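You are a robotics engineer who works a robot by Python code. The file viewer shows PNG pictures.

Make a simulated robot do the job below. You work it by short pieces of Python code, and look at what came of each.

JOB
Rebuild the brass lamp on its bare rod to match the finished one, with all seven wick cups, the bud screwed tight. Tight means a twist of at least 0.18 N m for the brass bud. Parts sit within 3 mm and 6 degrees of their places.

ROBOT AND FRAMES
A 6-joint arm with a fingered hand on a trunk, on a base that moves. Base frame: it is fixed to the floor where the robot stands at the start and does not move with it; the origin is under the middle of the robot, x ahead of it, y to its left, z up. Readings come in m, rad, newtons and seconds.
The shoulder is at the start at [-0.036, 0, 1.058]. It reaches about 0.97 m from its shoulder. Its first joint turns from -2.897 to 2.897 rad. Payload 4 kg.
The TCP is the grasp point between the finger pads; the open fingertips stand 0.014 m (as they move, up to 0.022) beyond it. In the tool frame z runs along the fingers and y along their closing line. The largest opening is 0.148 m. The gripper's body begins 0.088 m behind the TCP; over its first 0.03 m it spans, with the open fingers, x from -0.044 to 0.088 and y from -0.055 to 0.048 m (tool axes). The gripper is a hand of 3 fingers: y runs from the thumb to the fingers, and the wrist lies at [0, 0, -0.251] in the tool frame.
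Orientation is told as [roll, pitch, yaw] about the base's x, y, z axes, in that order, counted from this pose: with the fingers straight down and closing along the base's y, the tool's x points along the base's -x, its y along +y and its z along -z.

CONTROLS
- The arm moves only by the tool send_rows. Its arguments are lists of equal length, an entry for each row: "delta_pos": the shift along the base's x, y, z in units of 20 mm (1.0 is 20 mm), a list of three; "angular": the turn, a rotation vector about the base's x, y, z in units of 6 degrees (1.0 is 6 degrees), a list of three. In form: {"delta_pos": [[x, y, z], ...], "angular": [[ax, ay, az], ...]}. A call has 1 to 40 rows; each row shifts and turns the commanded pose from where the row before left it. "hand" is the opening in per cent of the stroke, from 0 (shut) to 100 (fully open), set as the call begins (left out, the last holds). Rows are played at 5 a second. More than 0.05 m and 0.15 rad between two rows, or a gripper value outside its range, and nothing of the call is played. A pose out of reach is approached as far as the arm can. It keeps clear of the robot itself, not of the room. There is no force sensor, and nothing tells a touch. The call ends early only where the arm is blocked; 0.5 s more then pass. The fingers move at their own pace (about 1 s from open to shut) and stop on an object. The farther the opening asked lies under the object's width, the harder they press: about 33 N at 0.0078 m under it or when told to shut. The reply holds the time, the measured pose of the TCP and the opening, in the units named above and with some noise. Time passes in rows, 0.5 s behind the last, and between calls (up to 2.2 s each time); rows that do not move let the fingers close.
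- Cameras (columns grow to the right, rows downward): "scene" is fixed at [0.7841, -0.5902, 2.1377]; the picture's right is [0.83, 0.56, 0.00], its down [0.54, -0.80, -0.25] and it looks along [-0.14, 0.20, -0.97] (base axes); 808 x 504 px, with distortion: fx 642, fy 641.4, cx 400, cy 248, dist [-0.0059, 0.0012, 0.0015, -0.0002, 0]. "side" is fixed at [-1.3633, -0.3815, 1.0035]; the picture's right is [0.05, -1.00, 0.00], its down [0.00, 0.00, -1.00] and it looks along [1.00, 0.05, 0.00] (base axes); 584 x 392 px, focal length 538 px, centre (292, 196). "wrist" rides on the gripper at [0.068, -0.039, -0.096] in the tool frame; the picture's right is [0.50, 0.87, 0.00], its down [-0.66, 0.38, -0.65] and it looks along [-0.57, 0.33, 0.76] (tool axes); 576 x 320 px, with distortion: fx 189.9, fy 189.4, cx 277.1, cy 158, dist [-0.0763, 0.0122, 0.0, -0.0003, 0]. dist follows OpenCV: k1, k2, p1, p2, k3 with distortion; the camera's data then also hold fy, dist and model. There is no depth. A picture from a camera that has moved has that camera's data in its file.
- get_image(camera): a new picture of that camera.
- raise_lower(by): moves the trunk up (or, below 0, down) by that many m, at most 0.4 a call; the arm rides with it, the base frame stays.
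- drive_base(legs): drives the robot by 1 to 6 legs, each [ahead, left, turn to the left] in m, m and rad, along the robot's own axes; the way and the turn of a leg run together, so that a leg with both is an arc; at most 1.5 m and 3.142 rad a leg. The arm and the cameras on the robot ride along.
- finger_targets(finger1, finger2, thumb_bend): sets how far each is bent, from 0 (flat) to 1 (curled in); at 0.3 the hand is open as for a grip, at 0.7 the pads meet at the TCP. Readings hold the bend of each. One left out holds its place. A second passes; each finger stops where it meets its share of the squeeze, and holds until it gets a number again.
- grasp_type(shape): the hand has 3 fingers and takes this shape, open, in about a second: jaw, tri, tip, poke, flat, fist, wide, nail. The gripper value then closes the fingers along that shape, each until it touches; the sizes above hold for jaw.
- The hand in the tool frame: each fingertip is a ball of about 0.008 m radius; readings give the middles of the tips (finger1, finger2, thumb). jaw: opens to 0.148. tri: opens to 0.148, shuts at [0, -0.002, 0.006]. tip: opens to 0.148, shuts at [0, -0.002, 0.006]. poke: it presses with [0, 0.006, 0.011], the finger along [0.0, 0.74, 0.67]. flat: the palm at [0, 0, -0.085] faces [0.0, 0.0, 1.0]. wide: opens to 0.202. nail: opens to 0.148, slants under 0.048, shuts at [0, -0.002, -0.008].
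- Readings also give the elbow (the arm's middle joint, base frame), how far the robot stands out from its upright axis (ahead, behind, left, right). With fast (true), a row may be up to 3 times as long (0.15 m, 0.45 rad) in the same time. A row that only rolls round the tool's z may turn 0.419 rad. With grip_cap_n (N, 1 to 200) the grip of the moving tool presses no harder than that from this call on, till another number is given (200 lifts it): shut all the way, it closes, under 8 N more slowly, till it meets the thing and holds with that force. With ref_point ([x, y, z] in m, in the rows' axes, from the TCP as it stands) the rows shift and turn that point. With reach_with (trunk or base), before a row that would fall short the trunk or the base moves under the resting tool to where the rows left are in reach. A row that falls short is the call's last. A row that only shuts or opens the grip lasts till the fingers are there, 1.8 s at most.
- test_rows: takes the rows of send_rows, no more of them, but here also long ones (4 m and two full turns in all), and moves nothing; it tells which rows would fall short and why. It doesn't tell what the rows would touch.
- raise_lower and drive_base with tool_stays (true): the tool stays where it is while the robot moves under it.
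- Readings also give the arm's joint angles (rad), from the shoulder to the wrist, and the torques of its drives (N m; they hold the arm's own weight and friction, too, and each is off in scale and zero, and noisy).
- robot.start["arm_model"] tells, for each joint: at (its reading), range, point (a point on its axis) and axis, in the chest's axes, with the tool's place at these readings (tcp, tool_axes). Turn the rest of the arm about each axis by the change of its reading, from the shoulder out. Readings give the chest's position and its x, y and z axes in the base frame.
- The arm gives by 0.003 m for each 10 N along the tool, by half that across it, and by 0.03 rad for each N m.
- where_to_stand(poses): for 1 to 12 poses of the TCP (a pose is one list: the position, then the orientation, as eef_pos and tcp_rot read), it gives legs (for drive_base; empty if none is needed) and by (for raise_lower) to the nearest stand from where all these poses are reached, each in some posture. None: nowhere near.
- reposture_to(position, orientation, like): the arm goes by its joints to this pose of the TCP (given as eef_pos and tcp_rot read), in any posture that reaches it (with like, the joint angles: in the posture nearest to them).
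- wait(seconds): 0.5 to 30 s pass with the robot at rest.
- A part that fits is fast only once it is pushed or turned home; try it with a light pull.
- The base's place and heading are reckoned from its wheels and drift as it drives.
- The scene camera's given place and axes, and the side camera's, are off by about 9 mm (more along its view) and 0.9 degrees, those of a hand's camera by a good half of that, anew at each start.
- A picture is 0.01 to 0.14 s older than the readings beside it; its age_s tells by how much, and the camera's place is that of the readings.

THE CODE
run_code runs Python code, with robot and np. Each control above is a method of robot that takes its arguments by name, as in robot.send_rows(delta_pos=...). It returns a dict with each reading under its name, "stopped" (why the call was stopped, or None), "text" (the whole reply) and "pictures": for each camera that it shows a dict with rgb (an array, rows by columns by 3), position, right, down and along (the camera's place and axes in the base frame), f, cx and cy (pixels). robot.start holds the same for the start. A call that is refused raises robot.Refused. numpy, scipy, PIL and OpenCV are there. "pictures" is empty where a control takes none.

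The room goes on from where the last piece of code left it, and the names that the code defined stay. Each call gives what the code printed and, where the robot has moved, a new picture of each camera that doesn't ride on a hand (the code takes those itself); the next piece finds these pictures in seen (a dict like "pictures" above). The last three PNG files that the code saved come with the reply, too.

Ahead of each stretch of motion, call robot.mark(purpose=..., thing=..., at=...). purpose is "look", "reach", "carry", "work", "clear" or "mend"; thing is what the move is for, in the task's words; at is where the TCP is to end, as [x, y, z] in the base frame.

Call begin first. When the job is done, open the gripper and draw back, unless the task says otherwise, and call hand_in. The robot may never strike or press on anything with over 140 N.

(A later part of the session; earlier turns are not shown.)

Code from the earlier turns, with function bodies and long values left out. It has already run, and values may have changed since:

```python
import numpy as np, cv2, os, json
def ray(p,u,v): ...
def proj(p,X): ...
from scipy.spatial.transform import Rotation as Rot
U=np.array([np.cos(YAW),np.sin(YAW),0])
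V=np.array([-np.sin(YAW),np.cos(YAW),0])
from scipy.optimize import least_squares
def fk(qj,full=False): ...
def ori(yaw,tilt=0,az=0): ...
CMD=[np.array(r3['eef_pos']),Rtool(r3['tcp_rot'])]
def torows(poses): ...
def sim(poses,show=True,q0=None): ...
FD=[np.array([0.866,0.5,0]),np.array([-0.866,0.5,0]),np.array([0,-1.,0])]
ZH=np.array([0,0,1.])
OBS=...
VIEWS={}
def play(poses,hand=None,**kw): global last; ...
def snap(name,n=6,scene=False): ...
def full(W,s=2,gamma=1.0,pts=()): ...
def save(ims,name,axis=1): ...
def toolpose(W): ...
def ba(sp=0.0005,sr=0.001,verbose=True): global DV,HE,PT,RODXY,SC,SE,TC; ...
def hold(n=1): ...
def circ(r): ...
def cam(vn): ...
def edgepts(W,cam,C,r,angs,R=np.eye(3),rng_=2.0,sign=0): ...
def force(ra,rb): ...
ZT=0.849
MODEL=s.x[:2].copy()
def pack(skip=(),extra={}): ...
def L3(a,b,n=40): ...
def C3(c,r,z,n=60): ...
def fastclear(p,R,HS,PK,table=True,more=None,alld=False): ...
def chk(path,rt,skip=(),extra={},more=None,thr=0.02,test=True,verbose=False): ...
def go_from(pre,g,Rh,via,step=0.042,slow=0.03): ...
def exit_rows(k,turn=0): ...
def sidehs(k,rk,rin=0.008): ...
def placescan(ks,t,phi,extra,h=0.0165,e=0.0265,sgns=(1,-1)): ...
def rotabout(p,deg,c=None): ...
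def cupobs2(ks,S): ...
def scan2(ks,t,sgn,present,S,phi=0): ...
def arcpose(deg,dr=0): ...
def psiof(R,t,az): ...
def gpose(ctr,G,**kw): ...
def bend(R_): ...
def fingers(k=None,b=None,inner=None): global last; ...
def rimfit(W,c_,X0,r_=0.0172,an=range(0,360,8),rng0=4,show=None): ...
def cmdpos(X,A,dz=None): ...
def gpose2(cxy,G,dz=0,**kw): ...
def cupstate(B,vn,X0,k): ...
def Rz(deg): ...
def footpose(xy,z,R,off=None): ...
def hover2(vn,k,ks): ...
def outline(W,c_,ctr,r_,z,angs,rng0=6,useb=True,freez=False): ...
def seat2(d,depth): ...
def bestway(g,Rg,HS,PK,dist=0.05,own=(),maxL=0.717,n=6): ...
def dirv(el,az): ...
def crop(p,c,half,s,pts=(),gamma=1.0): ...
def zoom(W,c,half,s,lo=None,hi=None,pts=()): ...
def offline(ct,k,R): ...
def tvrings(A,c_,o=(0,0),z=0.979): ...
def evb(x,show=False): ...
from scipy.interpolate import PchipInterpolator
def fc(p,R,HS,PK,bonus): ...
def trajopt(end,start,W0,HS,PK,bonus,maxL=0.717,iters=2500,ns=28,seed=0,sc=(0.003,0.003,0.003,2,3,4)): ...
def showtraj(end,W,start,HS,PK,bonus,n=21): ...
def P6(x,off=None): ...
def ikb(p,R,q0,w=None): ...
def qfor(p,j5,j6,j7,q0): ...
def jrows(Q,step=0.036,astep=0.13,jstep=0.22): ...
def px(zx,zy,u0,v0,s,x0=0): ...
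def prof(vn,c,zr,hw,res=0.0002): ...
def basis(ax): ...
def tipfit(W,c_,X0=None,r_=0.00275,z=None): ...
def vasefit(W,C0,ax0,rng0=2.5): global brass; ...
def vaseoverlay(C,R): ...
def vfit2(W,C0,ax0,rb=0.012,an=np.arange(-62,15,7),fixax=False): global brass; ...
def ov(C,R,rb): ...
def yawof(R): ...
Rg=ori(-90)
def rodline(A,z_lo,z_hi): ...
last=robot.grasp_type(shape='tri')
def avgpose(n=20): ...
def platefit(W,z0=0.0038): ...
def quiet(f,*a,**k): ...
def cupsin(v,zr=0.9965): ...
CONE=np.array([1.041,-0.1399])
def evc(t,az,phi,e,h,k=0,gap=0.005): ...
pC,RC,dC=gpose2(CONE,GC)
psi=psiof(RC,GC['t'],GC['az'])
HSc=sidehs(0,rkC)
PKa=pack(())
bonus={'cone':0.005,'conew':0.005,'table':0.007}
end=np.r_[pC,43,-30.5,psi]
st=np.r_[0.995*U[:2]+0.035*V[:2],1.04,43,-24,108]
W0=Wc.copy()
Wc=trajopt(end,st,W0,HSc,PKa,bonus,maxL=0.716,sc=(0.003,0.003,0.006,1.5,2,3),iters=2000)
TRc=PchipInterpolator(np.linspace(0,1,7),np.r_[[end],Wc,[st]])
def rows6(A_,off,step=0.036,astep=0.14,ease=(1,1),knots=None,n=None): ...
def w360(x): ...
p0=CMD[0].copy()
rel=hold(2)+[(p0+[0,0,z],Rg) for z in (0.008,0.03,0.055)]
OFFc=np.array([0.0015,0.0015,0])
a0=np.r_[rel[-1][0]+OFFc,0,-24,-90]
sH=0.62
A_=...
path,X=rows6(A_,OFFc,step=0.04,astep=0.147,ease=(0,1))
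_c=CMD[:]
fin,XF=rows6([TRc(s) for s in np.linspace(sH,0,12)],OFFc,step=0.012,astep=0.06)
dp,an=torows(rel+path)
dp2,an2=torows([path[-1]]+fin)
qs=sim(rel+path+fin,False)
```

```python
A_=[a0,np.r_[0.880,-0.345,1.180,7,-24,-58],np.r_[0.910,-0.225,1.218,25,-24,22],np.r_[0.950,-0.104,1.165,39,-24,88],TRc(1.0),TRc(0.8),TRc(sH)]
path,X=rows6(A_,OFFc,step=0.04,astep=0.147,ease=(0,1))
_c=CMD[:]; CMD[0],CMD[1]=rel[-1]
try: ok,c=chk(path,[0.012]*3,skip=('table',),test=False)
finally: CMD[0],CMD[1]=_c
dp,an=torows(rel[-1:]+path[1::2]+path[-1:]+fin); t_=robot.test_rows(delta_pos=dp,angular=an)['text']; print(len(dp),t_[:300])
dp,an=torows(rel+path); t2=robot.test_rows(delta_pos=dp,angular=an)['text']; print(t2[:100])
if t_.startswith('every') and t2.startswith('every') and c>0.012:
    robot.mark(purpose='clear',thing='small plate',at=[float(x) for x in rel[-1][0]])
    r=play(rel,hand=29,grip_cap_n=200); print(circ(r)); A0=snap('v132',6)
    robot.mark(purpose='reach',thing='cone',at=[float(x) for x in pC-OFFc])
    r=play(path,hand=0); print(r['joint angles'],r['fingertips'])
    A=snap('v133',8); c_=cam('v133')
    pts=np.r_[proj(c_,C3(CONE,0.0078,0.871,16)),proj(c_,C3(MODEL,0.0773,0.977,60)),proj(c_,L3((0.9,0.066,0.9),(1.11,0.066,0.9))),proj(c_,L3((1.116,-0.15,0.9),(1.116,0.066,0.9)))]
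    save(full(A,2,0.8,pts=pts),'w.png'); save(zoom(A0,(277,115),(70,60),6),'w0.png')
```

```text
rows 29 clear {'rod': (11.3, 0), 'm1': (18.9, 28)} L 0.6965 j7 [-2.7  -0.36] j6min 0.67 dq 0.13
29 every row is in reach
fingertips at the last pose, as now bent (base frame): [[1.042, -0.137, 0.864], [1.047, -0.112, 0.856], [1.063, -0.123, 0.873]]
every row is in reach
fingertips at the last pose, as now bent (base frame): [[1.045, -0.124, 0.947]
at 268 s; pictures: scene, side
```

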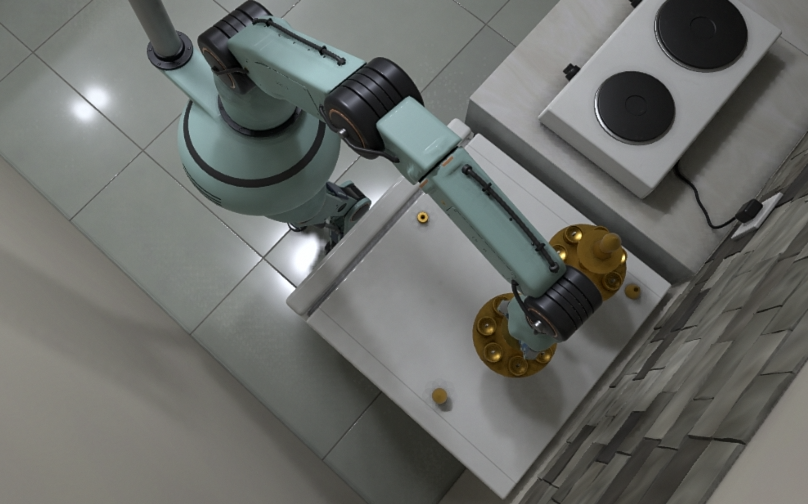

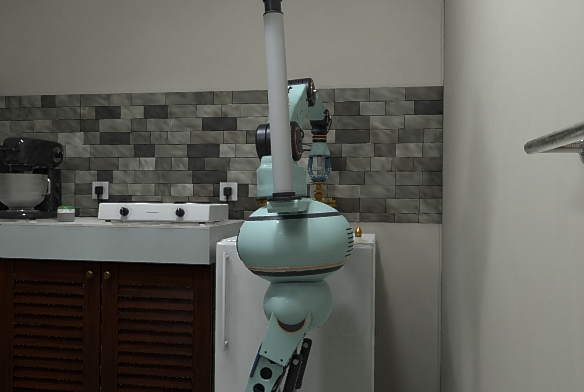

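```python
robot.mark(purpose='clear',thing='small plate',at=[float(x) for x in rel[-1][0]])
r=play(rel,hand=29,grip_cap_n=200); print(circ(r)); A0=snap('v132',6)
robot.mark(purpose='reach',thing='cone',at=[float(x) for x in pC-OFFc])
r=play(path,hand=0); print(r['joint angles'],r['fingertips'])
A=snap('v133',8); c_=cam('v133')
pts=np.r_[proj(c_,C3(CONE,0.0078,0.871,16)),proj(c_,C3(MODEL,0.0773,0.977,60)),proj(c_,L3((0.9,0.066,0.9),(1.11,0.066,0.9))),proj(c_,L3((1.116,-0.15,0.9),(1.116,0.066,0.9)))]
save(full(A,2,0.8,pts=pts),'w.png'); save(zoom(A0,(277,115),(70,60),6),'w0.png')
```

```text
t 270.5 pos [0.8733, -0.3745, 1.1421] err mm [ 0.  -0.4  0.1] rad [ 0.002 -0.003 -0.001] w 0.0432 stopped None {"joints allow a turn about the tool's z of": [3.142, -2.793]}
(array([0.001 , 0.0005]), np.float64(0.029224792156710196), array([0.0066, 0.0057, 0.0062]))
t 276.8 pos [1.0439, -0.1076, 0.9466] err mm [-0.4 -0.8 -0.4] rad [ 0.     0.005 -0.001] w 0.0 stopped None {"joints allow a turn about the tool's z of": [5.585, -0.175]}
[1.087, 1.232, 0.0, 0.766, -0.796, 0.682, -2.717] [[0.0047, 0.0032, 0.006], [-0.0041, 0.0026, 0.0063], [0.0004, -0.0048, 0.0046]]
at 277 s; pictures: scene, side, w.png, w0.png
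```

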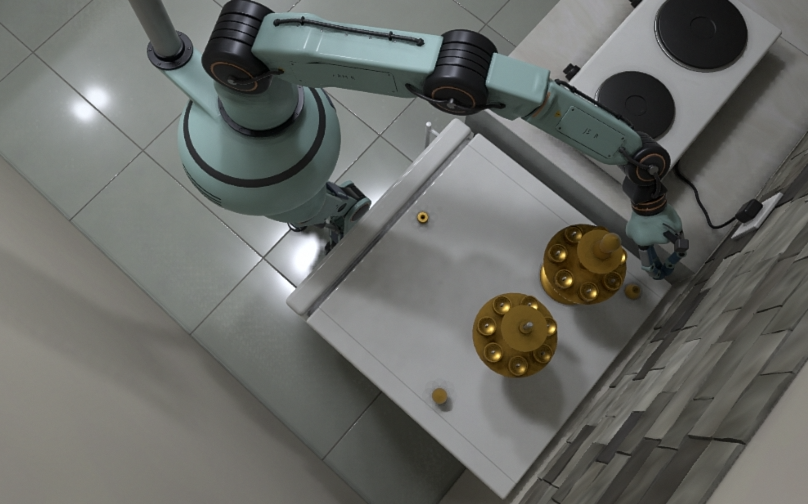

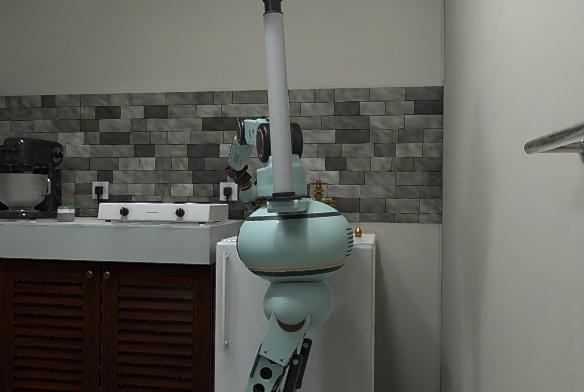

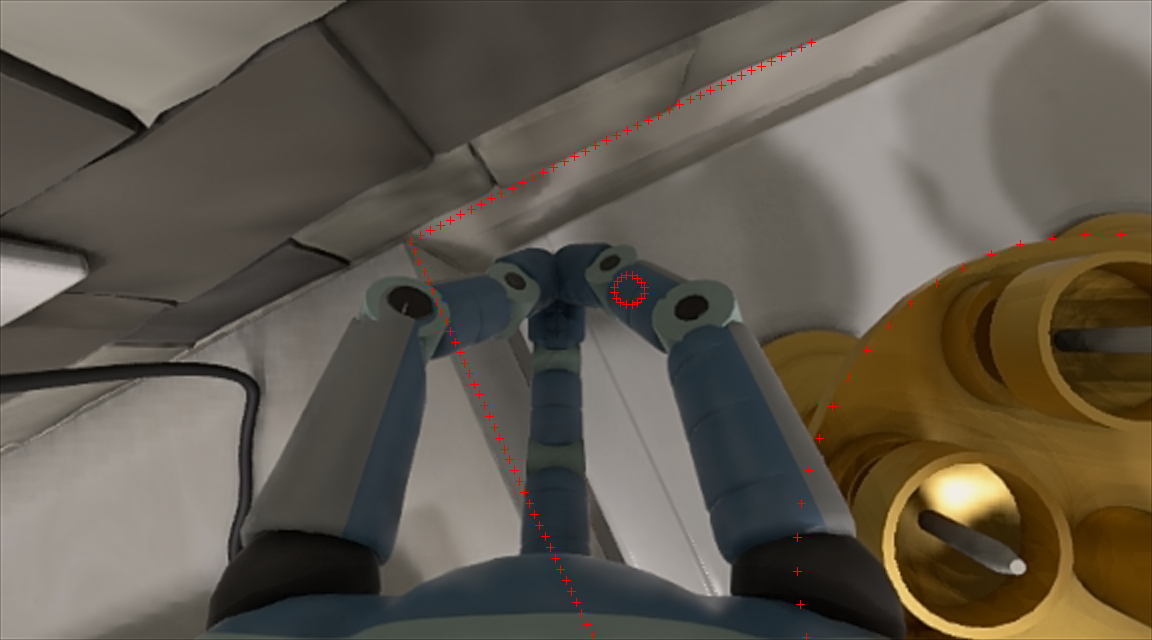

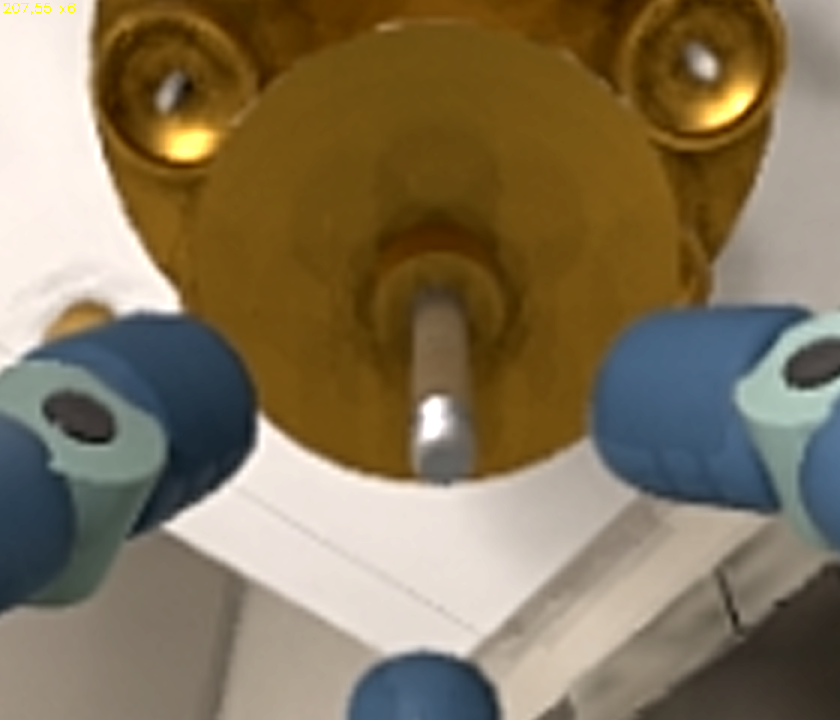

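```python
fingers(0,0.49,0.7)
A=snap('v134',8); c_=cam('v134'); print(toolpose(A)[0]-CMD[0],fk(last['joint angles'])[0]-CMD[0])
x,E=outline(A,c_,CONE,0.0078,0.871,range(0,360,12),rng0=3,useb=False)
x2,E2=outline(A,c_,CONE,0.0045,0.871,range(0,360,12),rng0=3,useb=False)
x3,E3=outline(A,c_,CONE,0.0153,0.851,range(0,360,10),rng0=3,useb=True)
xt,Et=outline(A,c_,MODEL,0.0773,0.977,range(0,52,3),rng0=5,useb=True)
pts=np.r_[E,E2,E3,Et,proj(c_,L3((0.9,0.066,0.9),(1.11,0.066,0.9)))]
save(full(A,2,0.8,pts=pts),'w.png'); save(zoom(A,proj(c_,np.r_[CONE,0.86])[0],(30,30),12,pts=np.r_[E,E2,E3]),'w0.png')
```

```text
t 278.0 bend [0.51, 0.7, 0.7] tips [[0.0369, 0.0206, 0.0069], [-0.0065, 0.0053, 0.0063], [0.0002, -0.0092, 0.006]] stopped None
[0.002  0.0003 0.0003] [ 0.0006 -0.0014 -0.0005]
ctr off [ 5.  -2.3 -0. ] res 0.72
ctr off [ 1.  -0.6  0. ] res 0.1
ctr off [ 0.5  0.  -0. ] res 0.43
ctr off [ 1.7 -2.6  0. ] res 0.45
at 278 s; pictures: scene, side, w.png, w0.png
```

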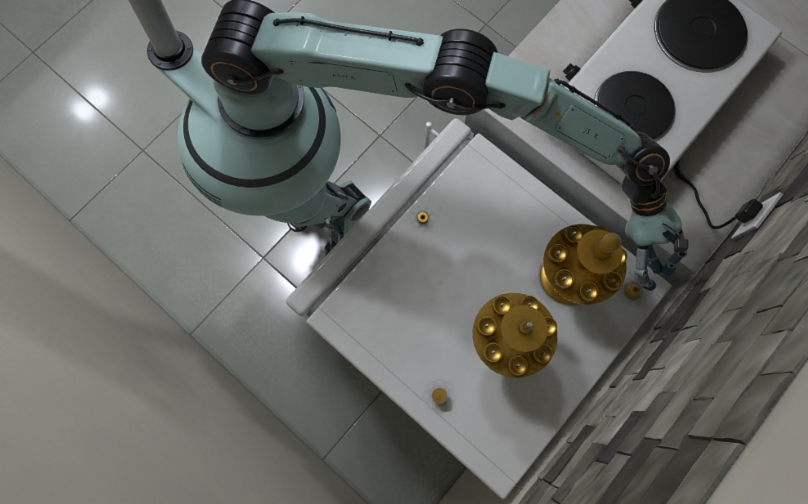

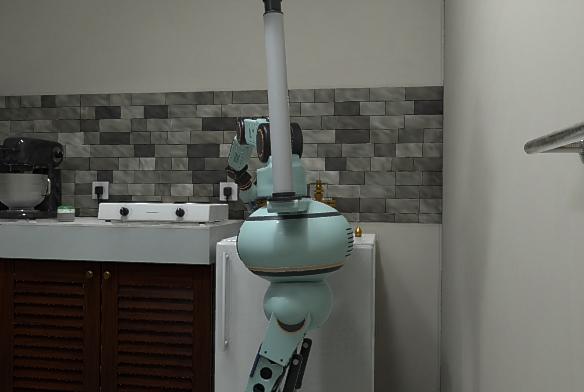

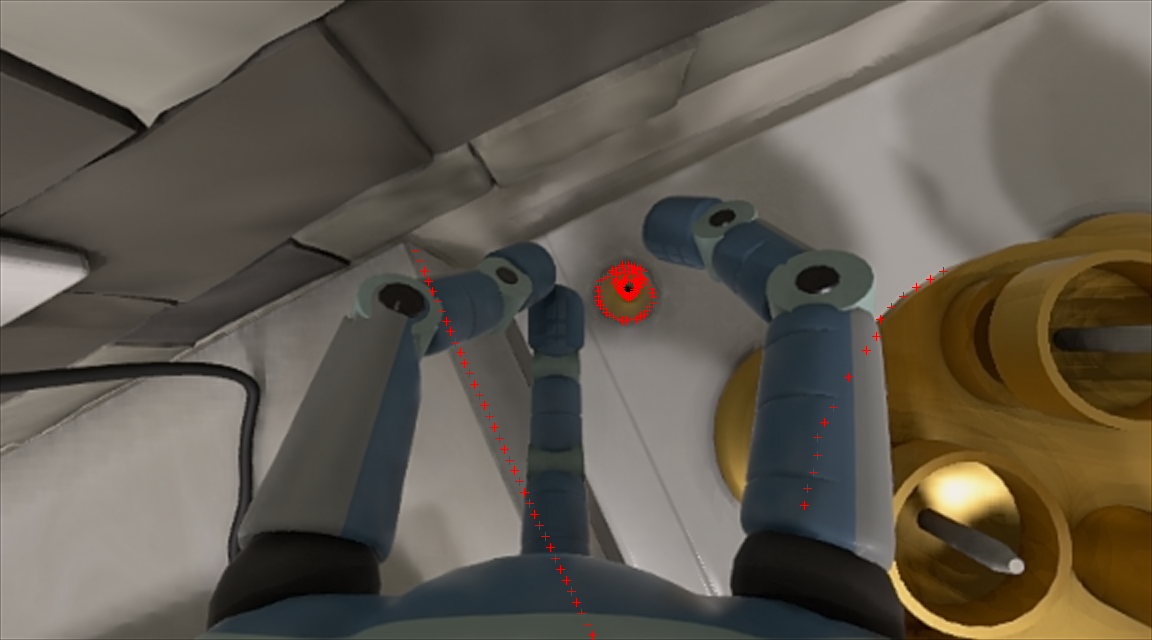

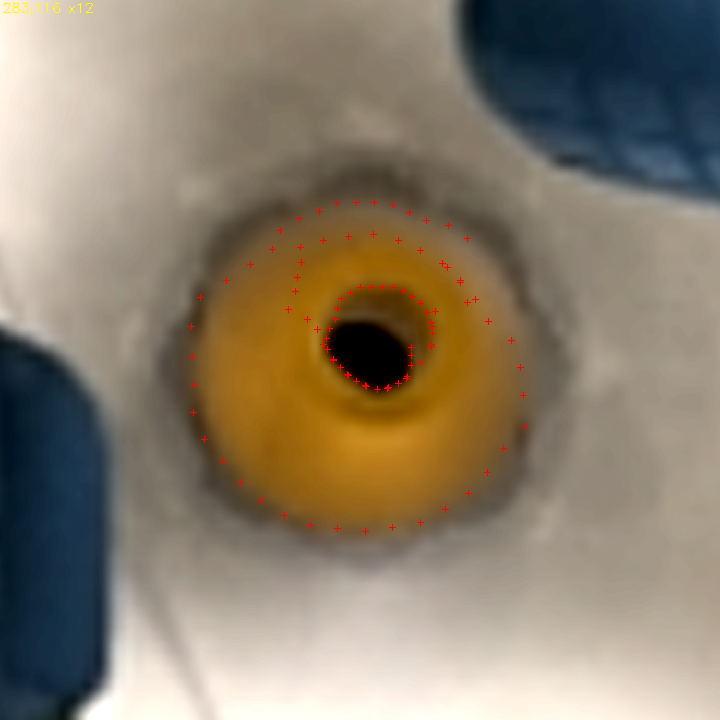

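```python
OFFc=np.array([0.0010,0.0009,0.0]); s1=0.27
fin,XF=rows6([TRc(s) for s in np.linspace(sH,s1,10)],OFFc,step=0.016,astep=0.06)
ok,c=chk(fin,[0.047,0.008,0.008],skip=('table',))
if ok and c>0.004:
    r0=last; r=play(fin); print(force(r0,r),r['fingertips'])
    A=snap('v135',8); c_=cam('v135'); print(toolpose(A)[0]-CMD[0],fk(last['joint angles'])[0]-CMD[0])
    x2,E2=outline(A,c_,CONE+[0.001,-0.0006],0.0045,0.871,range(0,360,12),rng0=2,useb=False)
    x3,E3=outline(A,c_,CONE+[0.001,-0.0006],0.0153,0.851,range(0,360,10),rng0=3,useb=True)
    pts=np.r_[E2,E3,proj(c_,L3((0.9,0.066,0.9),(1.11,0.066,0.9))),proj(c_,C3(MODEL,0.0773,0.977,90))]
    save(full(A,2,0.8,pts=pts),'w.png'); save(zoom(A,proj(c_,np.r_[CONE,0.86])[0],(50,40),9,pts=np.r_[E2,E3]),'w0.png')
```

```text
rows 7 clear {'mtray': (10.2, 6), 'cone': (7.5, 6), 'm1': (14.5, 0), 'conew': (16.0, 6), 'counter': (8.4, 6), 'stove': (10.0, 4)} L 0.716 j7 [-2.71 -2.57] j6min 0.68 dq 0.06
every row is in reach
t 279.7 pos [1.0609, -0.1141, 0.8782] err mm [ 1.   0.6 -1. ] rad [-0.005  0.001  0.004] w 0.036 stopped None {"joints allow a turn about the tool's z of": [5.585, -0.349]}
[-0.2  0.  -0.8] [[0.0397, 0.0241, 0.0066], [-0.0065, 0.0053, 0.0063], [-0.0007, -0.0076, 0.0064]]
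[0.002  0.0004 0.0011] [0.0013 0.0001 0.0009]
ctr off [-0.2 -1.1  0. ] res 0.09
ctr off [-1.  -0.5  0. ] res 0.4
at 280 s; pictures: scene, side, w.png, w0.png
```

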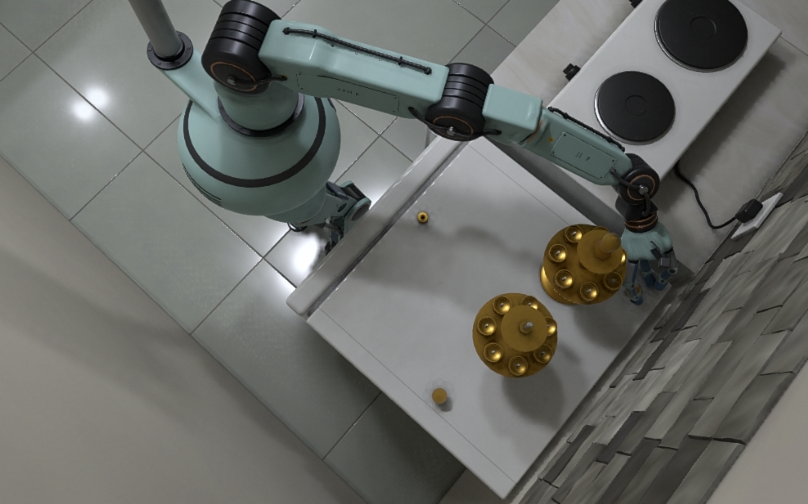

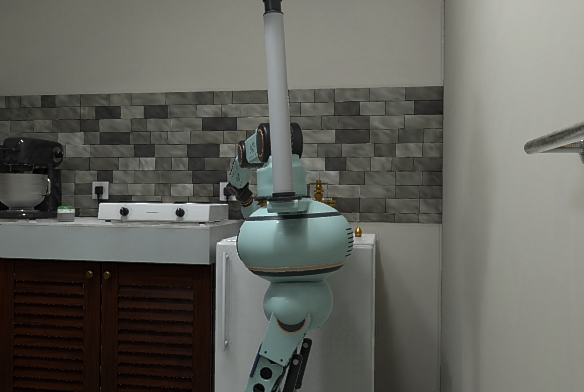

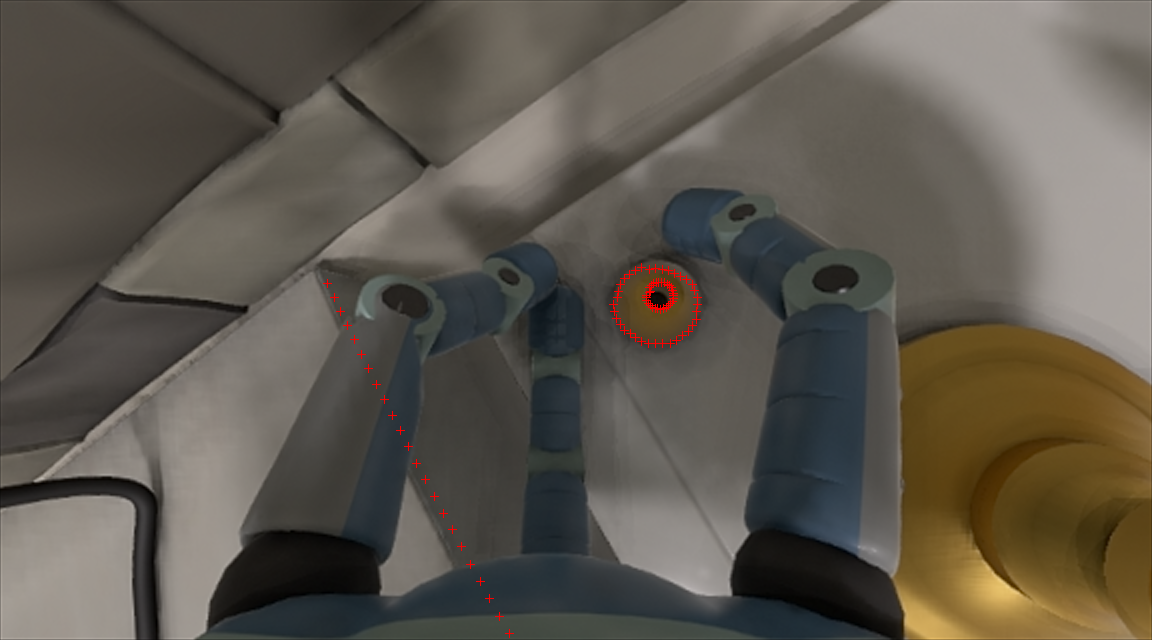

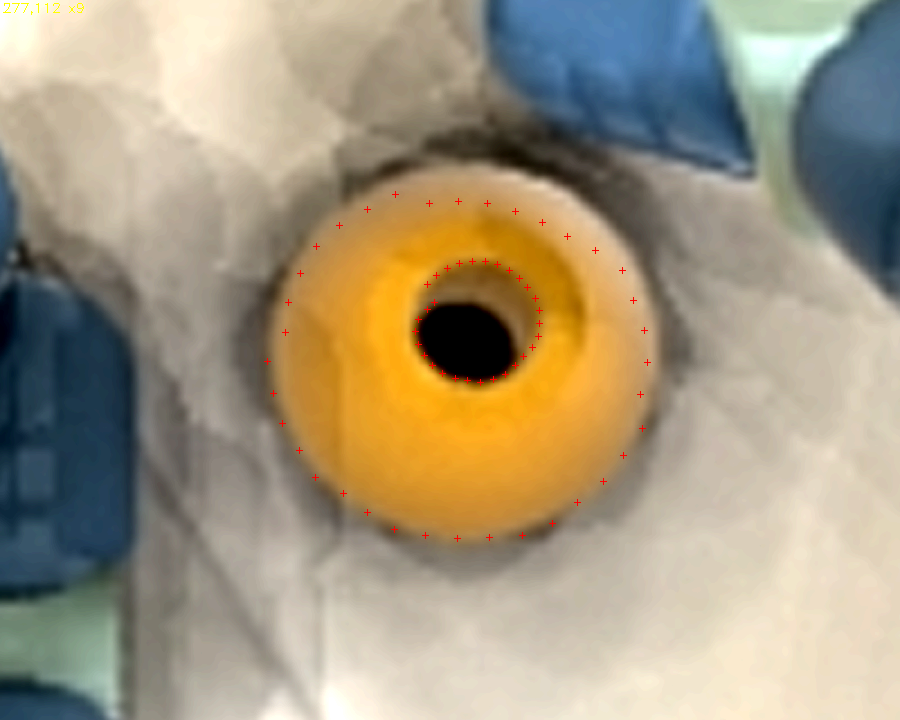

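```python
OFFc=np.array([0.0012,0.0019,0.0004])
fin,XF=rows6([TRc(s) for s in np.linspace(s1,0,8)],OFFc,step=0.007,astep=0.06,ease=(0,1))
ok,c=chk(fin,[0.047,0.008,0.008],skip=('table',))
if ok and c>0.001:
    r0=last; r=play(fin); print(force(r0,r),r['fingertips'])
    A=snap('v136',8); c_=cam('v136'); print(toolpose(A)[0]-CMD[0],fk(last['joint angles'])[0]-CMD[0])
    x2,E2=outline(A,c_,[1.0418,-0.1416],0.0045,0.871,range(0,360,12),rng0=2,useb=False)
    x3,E3=outline(A,c_,[1.0418,-0.1416],0.016,0.851,range(0,360,10),rng0=3,useb=False)
    pt,Rt_=toolpose(A); ct=(np.r_[x2[:2],ZT+0.0152]-pt)@Rt_; print(ct,ct@FD[0]); dd=offline(ct,0,Rt_)
    tips=np.array(last['fingertips']); print('tips rel cone',np.round((pt+tips@Rt_.T-np.r_[x2[:2],ZT])*1e3,1))
    save(zoom(A,(310,135),(70,50),8,pts=np.r_[E2,E3]),'w0.png')
```

```text
rows 6 clear {'mtray': (7.4, 4), 'cone': (2.8, 2), 'm1': (16.5, 0), 'conew': (2.1, 5), 'counter': (6.3, 5), 'stove': (12.7, 0)} L 0.7162 j7 [-2.52 -2.32] j6min 0.67 dq 0.07
every row is in reach
t 281.4 pos [1.0488, -0.1214, 0.8696] err mm [1.2 0.6 1.4] rad [ 0.003 -0.002 -0.001] w 0.0361 stopped None {"joints allow a turn about the tool's z of": [5.236, -0.698]}
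[ 0.3 -0.4  0.6] [[0.0397, 0.0241, 0.0066], [-0.0062, 0.005, 0.0056], [-0.0007, -0.0076, 0.0064]]
[ 0.0013  0.002  -0.0005] [0.001  0.0006 0.0008]
ctr off [-0.8  1.6  0. ] res 0.05
ctr off [-0.4  1.5  0. ] res 0.13
[0.0187 0.01   0.0048] 0.021195090627322652
across mm -0.5 vertical 1.5
tips rel cone [[-13.2 -21.4  12.2]
 [  8.1  23.4   9.6]
 [ 17.8  19.1  18.4]]
at 281 s; pictures: scene, side, w0.png
```

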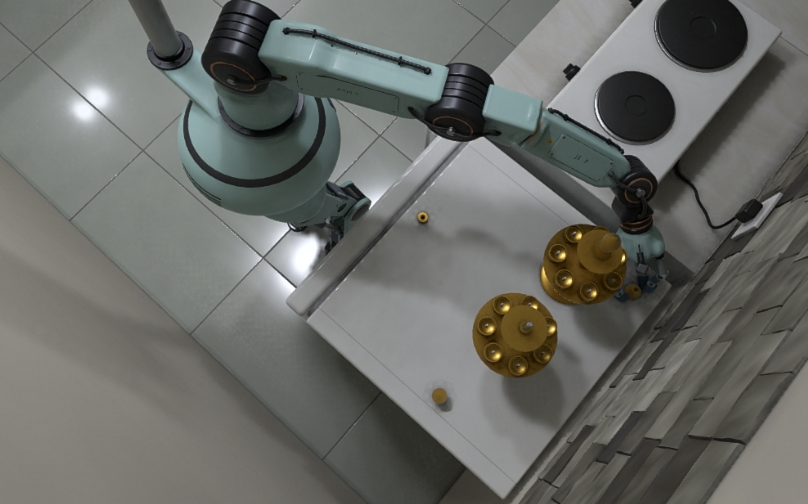

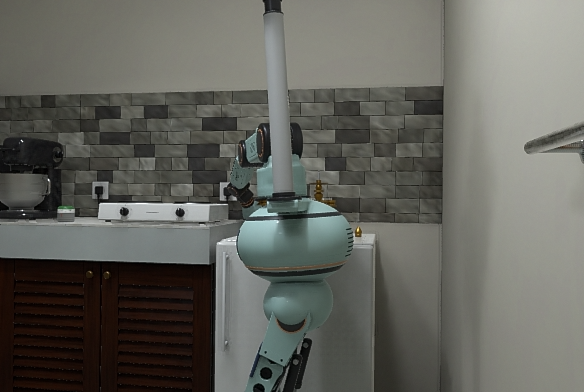

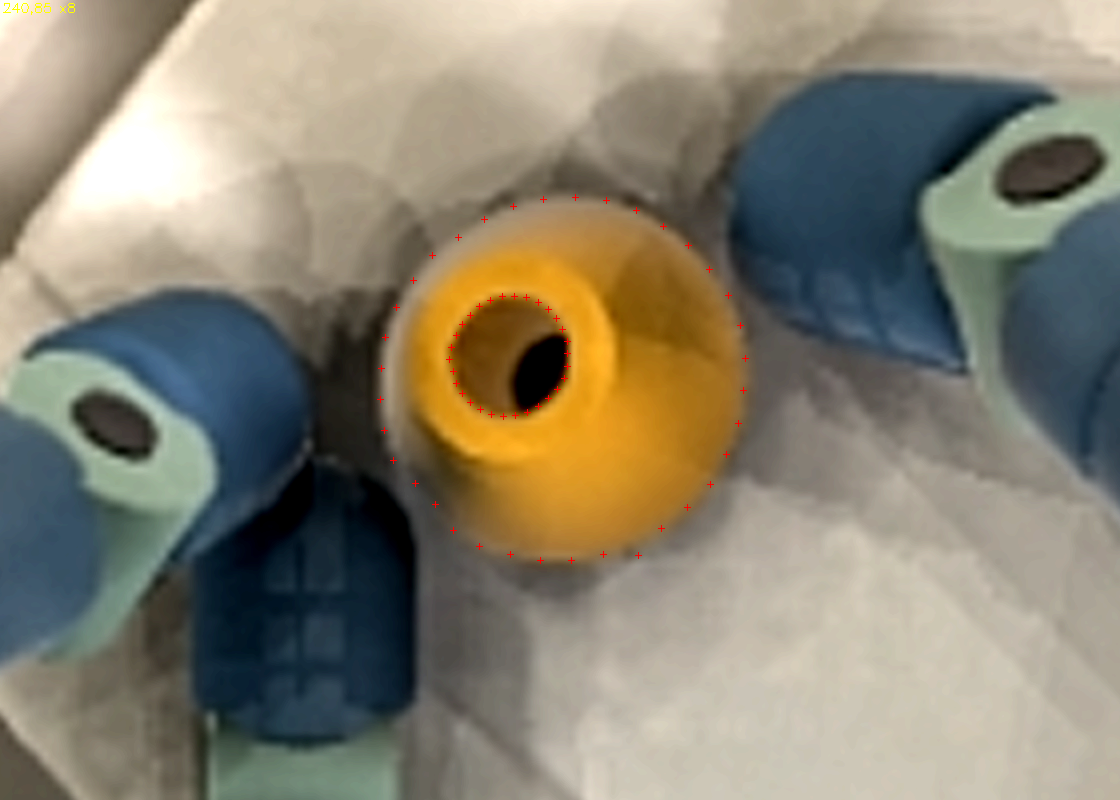

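```python
fingers(0,0.562,None)
A=snap('v137',8); c_=cam('v137')
x2,E2=outline(A,c_,x2[:2]-dC[:2]*0.003,0.0045,0.871,range(0,360,12),rng0=3,useb=False)
x3,E3=outline(A,c_,x2[:2],0.016,0.851,range(0,360,10),rng0=3,useb=False)
pt,Rt_=toolpose(A); tips=np.array(last['fingertips']); print('tips rel cone',np.round((pt+tips@Rt_.T-np.r_[x2[:2],ZT])*1e3,1),np.round([np.array(t)@d_*1e3 for t,d_ in zip(last['fingertips'],FD)],1))
save(zoom(A,(310,135),(70,50),8,pts=np.r_[E2,E3]),'w0.png')
```

```text
t 282.6 bend [0.57, 0.69, 0.7] tips [[0.0287, 0.0169, 0.004], [-0.0082, 0.0042, 0.0061], [-0.0007, -0.0076, 0.0064]] stopped None
ctr off [ 0.8 -0.5  0. ] res 0.52
ctr off [1.2 3.3 0. ] res 0.28
tips rel cone [[ -9.8 -11.8  15.2]
 [  6.9  23.1   9.3]
 [ 15.3  17.   18.6]] [33.3  9.2  7.6]
at 283 s; pictures: scene, side, w0.png
```

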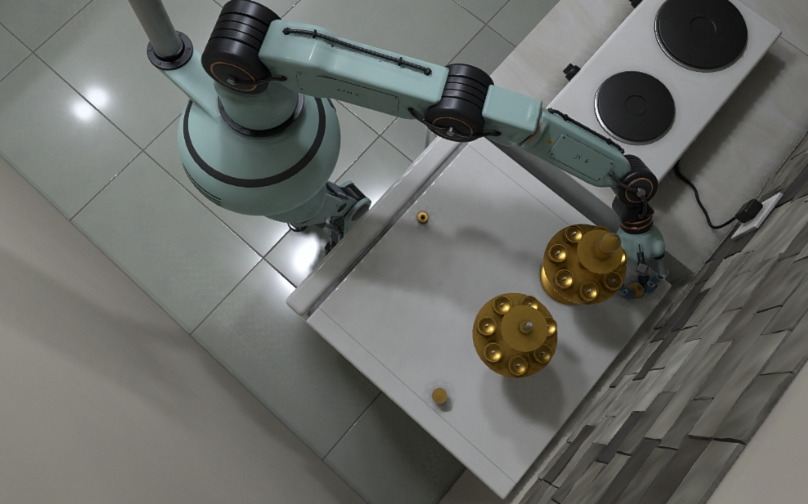

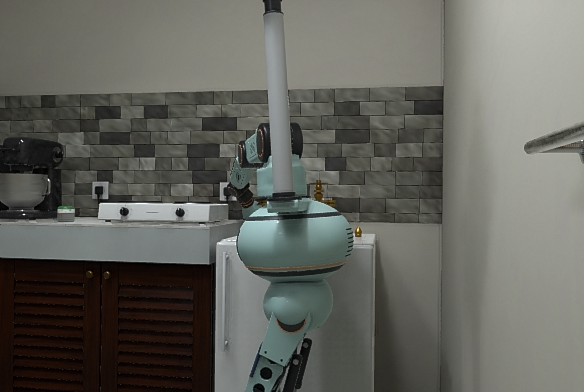

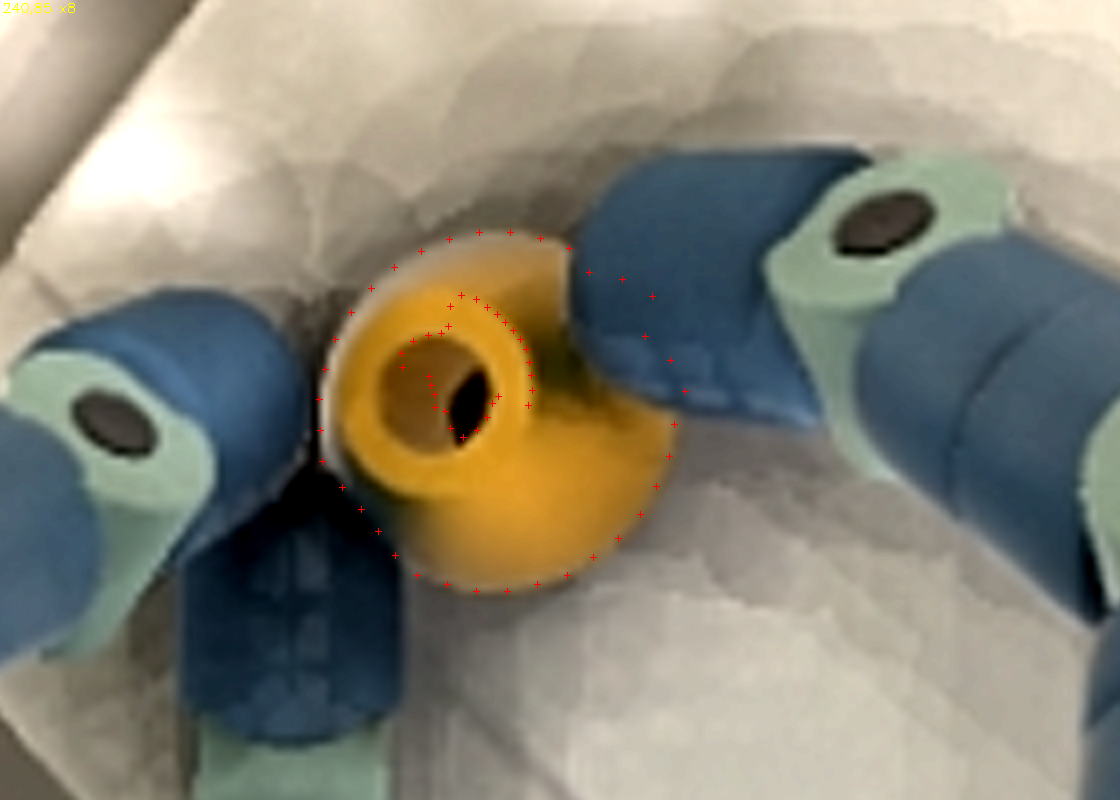

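```python
def conefit(W,T0,ax0,show=None,fixd=True,angb=None,rng0=3.0,hH=0.0215):
    "top centre T and downward axis in the tool frame"
    T=np.array(T0,float); ax=np.array(ax0,float); view=T-TC['position']; L0=np.linalg.norm(view); view/=L0
    for it in range(4):
        Rb=basis(ax); Es=[]; rings=[(0,0.0045),(0,0.0078),(hH-0.002,0.016)]
        for j,(h,r_) in enumerate(rings):
            an=np.arange(0,360,8.); P=proj(TC,[T+ax*h+r_*(Rb[:,0]*np.cos(a)+Rb[:,1]*np.sin(a)) for a in np.radians(an)]); c2=proj(TC,T+ax*h)[0]
            ia=np.degrees(np.arctan2(-(P-c2)[:,1],(P-c2)[:,0]))%360
            if j==2: an=an[[any(lo<=a<=hi for lo,hi in (angb or [(75,150),(265,345)])) for a in ia]]
            Es.append(edgepts(W,TC,T+ax*h,r_,list(an),Rb,rng0 if it==0 else 1.2))
        rays=[np.array([ray(TC,u,v) for u,v,_ in E]) for E in Es]
        def f(x):
            a=ax+Rb[:,0]*x[3]+Rb[:,1]*x[4]; a=a/np.linalg.norm(a); out=[]
            for (h,r_),D in zip(rings,rays):
                c=x[:3]+a*h; t=((c-TC['position'])@a)/(D@a); X=TC['position']+D*t[:,None]; out.append((np.linalg.norm(X-c,axis=1)-r_)/1e-4)
            return np.r_[np.concatenate(out),(np.linalg.norm(x[:3]-TC['position'])-L0)/(1e-5 if fixd else 0.01)]
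        s=least_squares(f,np.r_[T,0,0],loss='cauchy',x_scale=[1e-3]*3+[.03]*2); T=s.x[:3]; ax=ax+Rb[:,0]*s.x[3]+Rb[:,1]*s.x[4]; ax/=np.linalg.norm(ax)
    n=np.cumsum([0]+[len(E) for E in Es]); Rw=W['cmd'][1]
    print('top',np.round(T*1e3,2),'dist',round(np.linalg.norm(T-TC['position'])*1e3,1),'axis(base)',np.round(Rw@ax,3),'res',[round(float(np.median(s.fun[a:b]))*0.1,2) for a,b in zip(n[:-1],n[1:])],round(np.median(np.abs(s.fun))*0.1,2))
    return T,ax,np.concatenate(Es)[:,:2]
def conestart(W,pxy,dist): d=ray(TC,*pxy); return TC['position']+d/np.linalg.norm(d)*dist
pt,Rt_=toolpose(VIEWS['v136']); T0=(np.r_[1.0410,-0.1400,0.8705]-pt)@Rt_; D0=np.linalg.norm(T0-TC['position']); print(T0,D0)
T1,ax1,E1=conefit(VIEWS['v136'],T0,-ZH@Rt_); conefit(VIEWS['v136'],T0,-ZH@Rt_,fixd=False)
T2,ax2,E2=conefit(VIEWS['v137'],conestart(A,px(435,395,240,85,8),D0-0.0005),-ZH@Rt_); conefit(VIEWS['v137'],T2,ax2,fixd=False)
save([zoom(VIEWS['v136'],(305,135),(35,35),10,pts=E1),zoom(VIEWS['v137'],(305,135),(35,35),10,pts=E2)],'w0.png')
```

```text
[0.0207 0.0062 0.0002] 0.1179934484364006
top [20.75  6.13  0.27] dist 118.0 axis(base) [ 0.008 -0.01  -1.   ] res [0.06, 0.18, 0.07] 0.11
top [21.43  5.42 -1.34] dist 116.1 axis(base) [ 0.017  0.002 -1.   ] res [-0.01, 0.05, -0.05] 0.05
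top [15.6   2.4  -1.19] dist 117.5 axis(base) [ 0.017 -0.003 -1.   ] res [-0.01, 0.05, -0.03] 0.05
top [15.59  2.41 -1.16] dist 117.5 axis(base) [ 0.017 -0.002 -1.   ] res [-0.01, 0.05, -0.03] 0.05
at 283 s; pictures: w0.png
```

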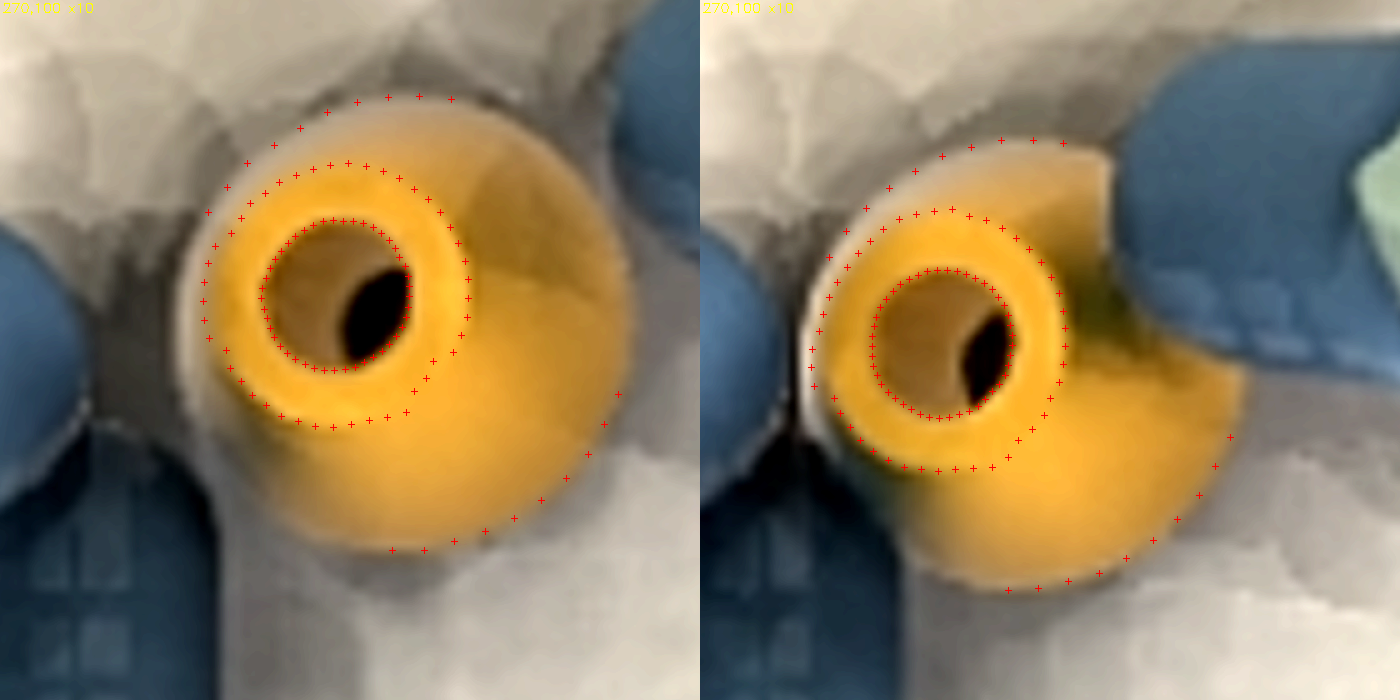

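```python
OBS.pop('cone',None); OBS.pop('conew',None)
Rb=basis(ax2); cs=[np.r_[T2+ax2*0.018+0.0125*(Rb[:,0]*np.cos(a)+Rb[:,1]*np.sin(a)),0.0037] for a in np.linspace(0,2*np.pi,12,endpoint=False)]+[np.r_[T2+ax2*0.007,0.0095]]
moreC=np.array(cs); HSo=np.r_[sidehs(0,0.034),moreC]; PKo=pack(())
OFFc=np.array([0.0012,0.0015,0.0003]); end=np.r_[CMD[0]+OFFc,43,-30.5,psi]
for dv in (0,0.002,0.004,0.006):
  print(dv,[ (lambda c:(min(c,key=c.get),round(float(min(c.values()))*1e3,1)))({k:v for k,v in fastclear(end[:3]+[0,0,dz]+V*dv+U*du,RC,HSo,PKo,alld=True)[0].items() if k!='table'}) for dz,du in ((0.006,0),(0.012,0),(0.02,0.002),(0.035,0.004),(0.05,0.005),(0.07,0.005))])
st=np.r_[1.0*U[:2]+0.035*V[:2],1.06,43,-29,92]
W0=[np.r_[end[:3]+[0,0,0.008]+V*0.001,43,-30.5,psi+1],np.r_[end[:3]+[0,0,0.028]+V*0.005+U*0.003,43.5,-30,psi+4],np.r_[end[:3]+[0,0,0.06]+V*0.012,43.5,-29,psi+6],np.r_[end[:3]+[0,0,0.10]+V*0.022-U*0.01,43,-29,psi+6],np.r_[end[:3]+[0,0,0.145]+V*0.03-U*0.03,43,-29,psi+5]]
Wo=trajopt(end,st,W0,HSo,PKo,{'table':0.005},maxL=0.7165,sc=(0.003,0.003,0.008,0.7,1,1.0),iters=2000)
showtraj(end,Wo,st,HSo,PKo,{})
```

```text
0 [('mtray', 3.2), ('mtray', 0.6), ('mtray', 0.5), ('mtray', 1.5), ('mtray', 1.2), ('mtray', 0.4)]
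0.002 [('mtray', 4.7), ('mtray', 2.3), ('mtray', 2.2), ('mtray', 3.3), ('mtray', 2.5), ('mtray', 1.6)]
0.004 [('counter', 3.3), ('mtray', 4.1), ('mtray', 4.0), ('mtray', 5.0), ('mtray', 3.8), ('mtray', 2.6)]
0.006 [('counter', 1.4), ('counter', 2.4), ('counter', 4.2), ('counter', 6.2), ('mtray', 5.2), ('mtray', 3.6)]
its 1999 score (np.float64(2.9974040624401797), np.float64(5.084466201241356))
[ 1.0488 -0.1205  0.8685] [ 43.  -30.5  88. ] 0.7164 {'mtray': 7.2, 'counter': 6.6, 'table': 0.4}
[ 1.0494 -0.1205  0.8686] [ 43.1 -30.2  88.2] 0.7162 {'mtray': 7.0, 'counter': 6.8, 'table': 0.5}
[ 1.05   -0.1204  0.869 ] [ 43.1 -29.9  88.5] 0.7161 {'mtray': 6.9, 'counter': 6.9, 'table': 0.9}
[ 1.0508 -0.1202  0.8695] [ 43.2 -29.6  88.9] 0.716 {'mtray': 6.9, 'counter': 7.0, 'table': 1.4}
[ 1.0516 -0.1198  0.8704] [ 43.2 -29.3  89.3] 0.716 {'mtray': 6.6, 'counter': 6.8, 'table': 2.2}
[ 1.0525 -0.1185  0.8723] [ 43.3 -29.   89.9] 0.7161 {'mtray': 6.0, 'counter': 6.0, 'table': 4.1}
[ 1.0534 -0.1169  0.8754] [ 43.3 -28.7  90.5] 0.7162 {'mtray': 5.4, 'counter': 5.4, 'table': 7.1}
[ 1.0542 -0.1154  0.8803] [ 43.3 -28.6  91.2] 0.7165 {'mtray': 5.2, 'counter': 5.1}
[ 1.0551 -0.114   0.8944] [ 43.2 -28.6  92. ] 0.716 {'mtray': 6.3, 'counter': 5.9}
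[ 1.0558 -0.1124  0.914 ] [ 43.1 -28.5  92.8] 0.7152 {'mtray': 8.2}
[ 1.0561 -0.1105  0.9317] [ 43.  -28.5  93.3] 0.7147 {'mtray': 8.7}
[ 1.0547 -0.1079  0.9452] [ 43.  -28.6  93.6] 0.7133 {'mtray': 8.8}
[ 1.0513 -0.1047  0.9576] [ 43.  -28.6  93.8] 0.7105 {}
[ 1.047  -0.1013  0.97  ] [ 43.  -28.6  93.8] 0.7072 {}
[ 1.0422 -0.0981  0.9828] [ 43.  -28.6  93.8] 0.7036 {}
[ 1.0359 -0.095   0.9959] [ 43.  -28.7  93.7] 0.6988 {}
[ 1.0287 -0.0918  1.0089] [ 43.  -28.7  93.5] 0.6936 {}
[ 1.0214 -0.0886  1.0218] [ 43.  -28.8  93.3] 0.6886 {}
[ 1.0139 -0.0854  1.0346] [ 43.  -28.8  93. ] 0.6836 {}
[ 1.0059 -0.0822  1.0473] [ 43.  -28.9  92.5] 0.6786 {}
[ 0.9975 -0.079   1.06  ] [ 43. -29.  92.] 0.6735 {}
at 283 s; pictures: none, as the robot has not moved
```

```python
Ao=np.r_[[end],Wo,[st]]; Ao[2:4,:3]+=V*0.0007
TRo=PchipInterpolator(np.linspace(0,1,7),Ao)
p1_,X1=rows6([TRo(s) for s in (0,0.2,0.25,0.3,0.35)],OFFc,step=0.006,astep=0.05,ease=(1,0))
ok,c=chk(p1_,[0.034,0.008,0.008],skip=('table',),more=moreC,verbose=True)
if ok and c>0.003:
    robot.mark(purpose='carry',thing='cone',at=[0.881,-0.353,1.102])
    r0=last; r=play(p1_); print(force(r0,r),r['fingertips'])
    A=snap('v138',8); T3,ax3,E3=conefit(A,T2,ax2,fixd=False)
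    save(zoom(A,(310,135),(70,50),8,pts=E3),'w0.png')
```

```text
0 [ 1.049 -0.122  0.869] [ 1.1   1.45  0.53 -0.75  0.74 -2.33] table 0.0011
1 [ 1.051 -0.12   0.872] [ 1.1   1.44  0.53 -0.74  0.73 -2.35] table 0.004
2 [ 1.052 -0.118  0.876] [ 1.09  1.44  0.52 -0.74  0.73 -2.37] counter 0.0044
3 [ 1.053 -0.116  0.88 ] [ 1.09  1.44  0.52 -0.73  0.74 -2.38] counter 0.0041
rows 4 clear {'mtray': (5.8, 3), 'm1': (15.4, 3), 'counter': (4.1, 3), 'stove': (15.0, 3)} L 0.7166 j7 [-2.38 -2.33] j6min 0.73 dq 0.02
every row is in reach
t 283.9 pos [1.0544, -0.1155, 0.8787] err mm [ 1.3  0.7 -1.3] rad [ 0.004 -0.    -0.   ] w 0.0257 stopped None {"joints allow a turn about the tool's z of": [5.411, -0.524]}
[-0.1 -0.  -0.9] [[0.0313, 0.0177, 0.0069], [-0.0072, 0.0044, 0.0066], [-0.0007, -0.0076, 0.0064]]
top [19.77 -1.4  -8.63] dist 108.2 axis(base) [ 0.01   0.121 -0.993] res [0.22, -0.11, 0.0] 0.39
at 284 s; pictures: scene, side, w0.png
```

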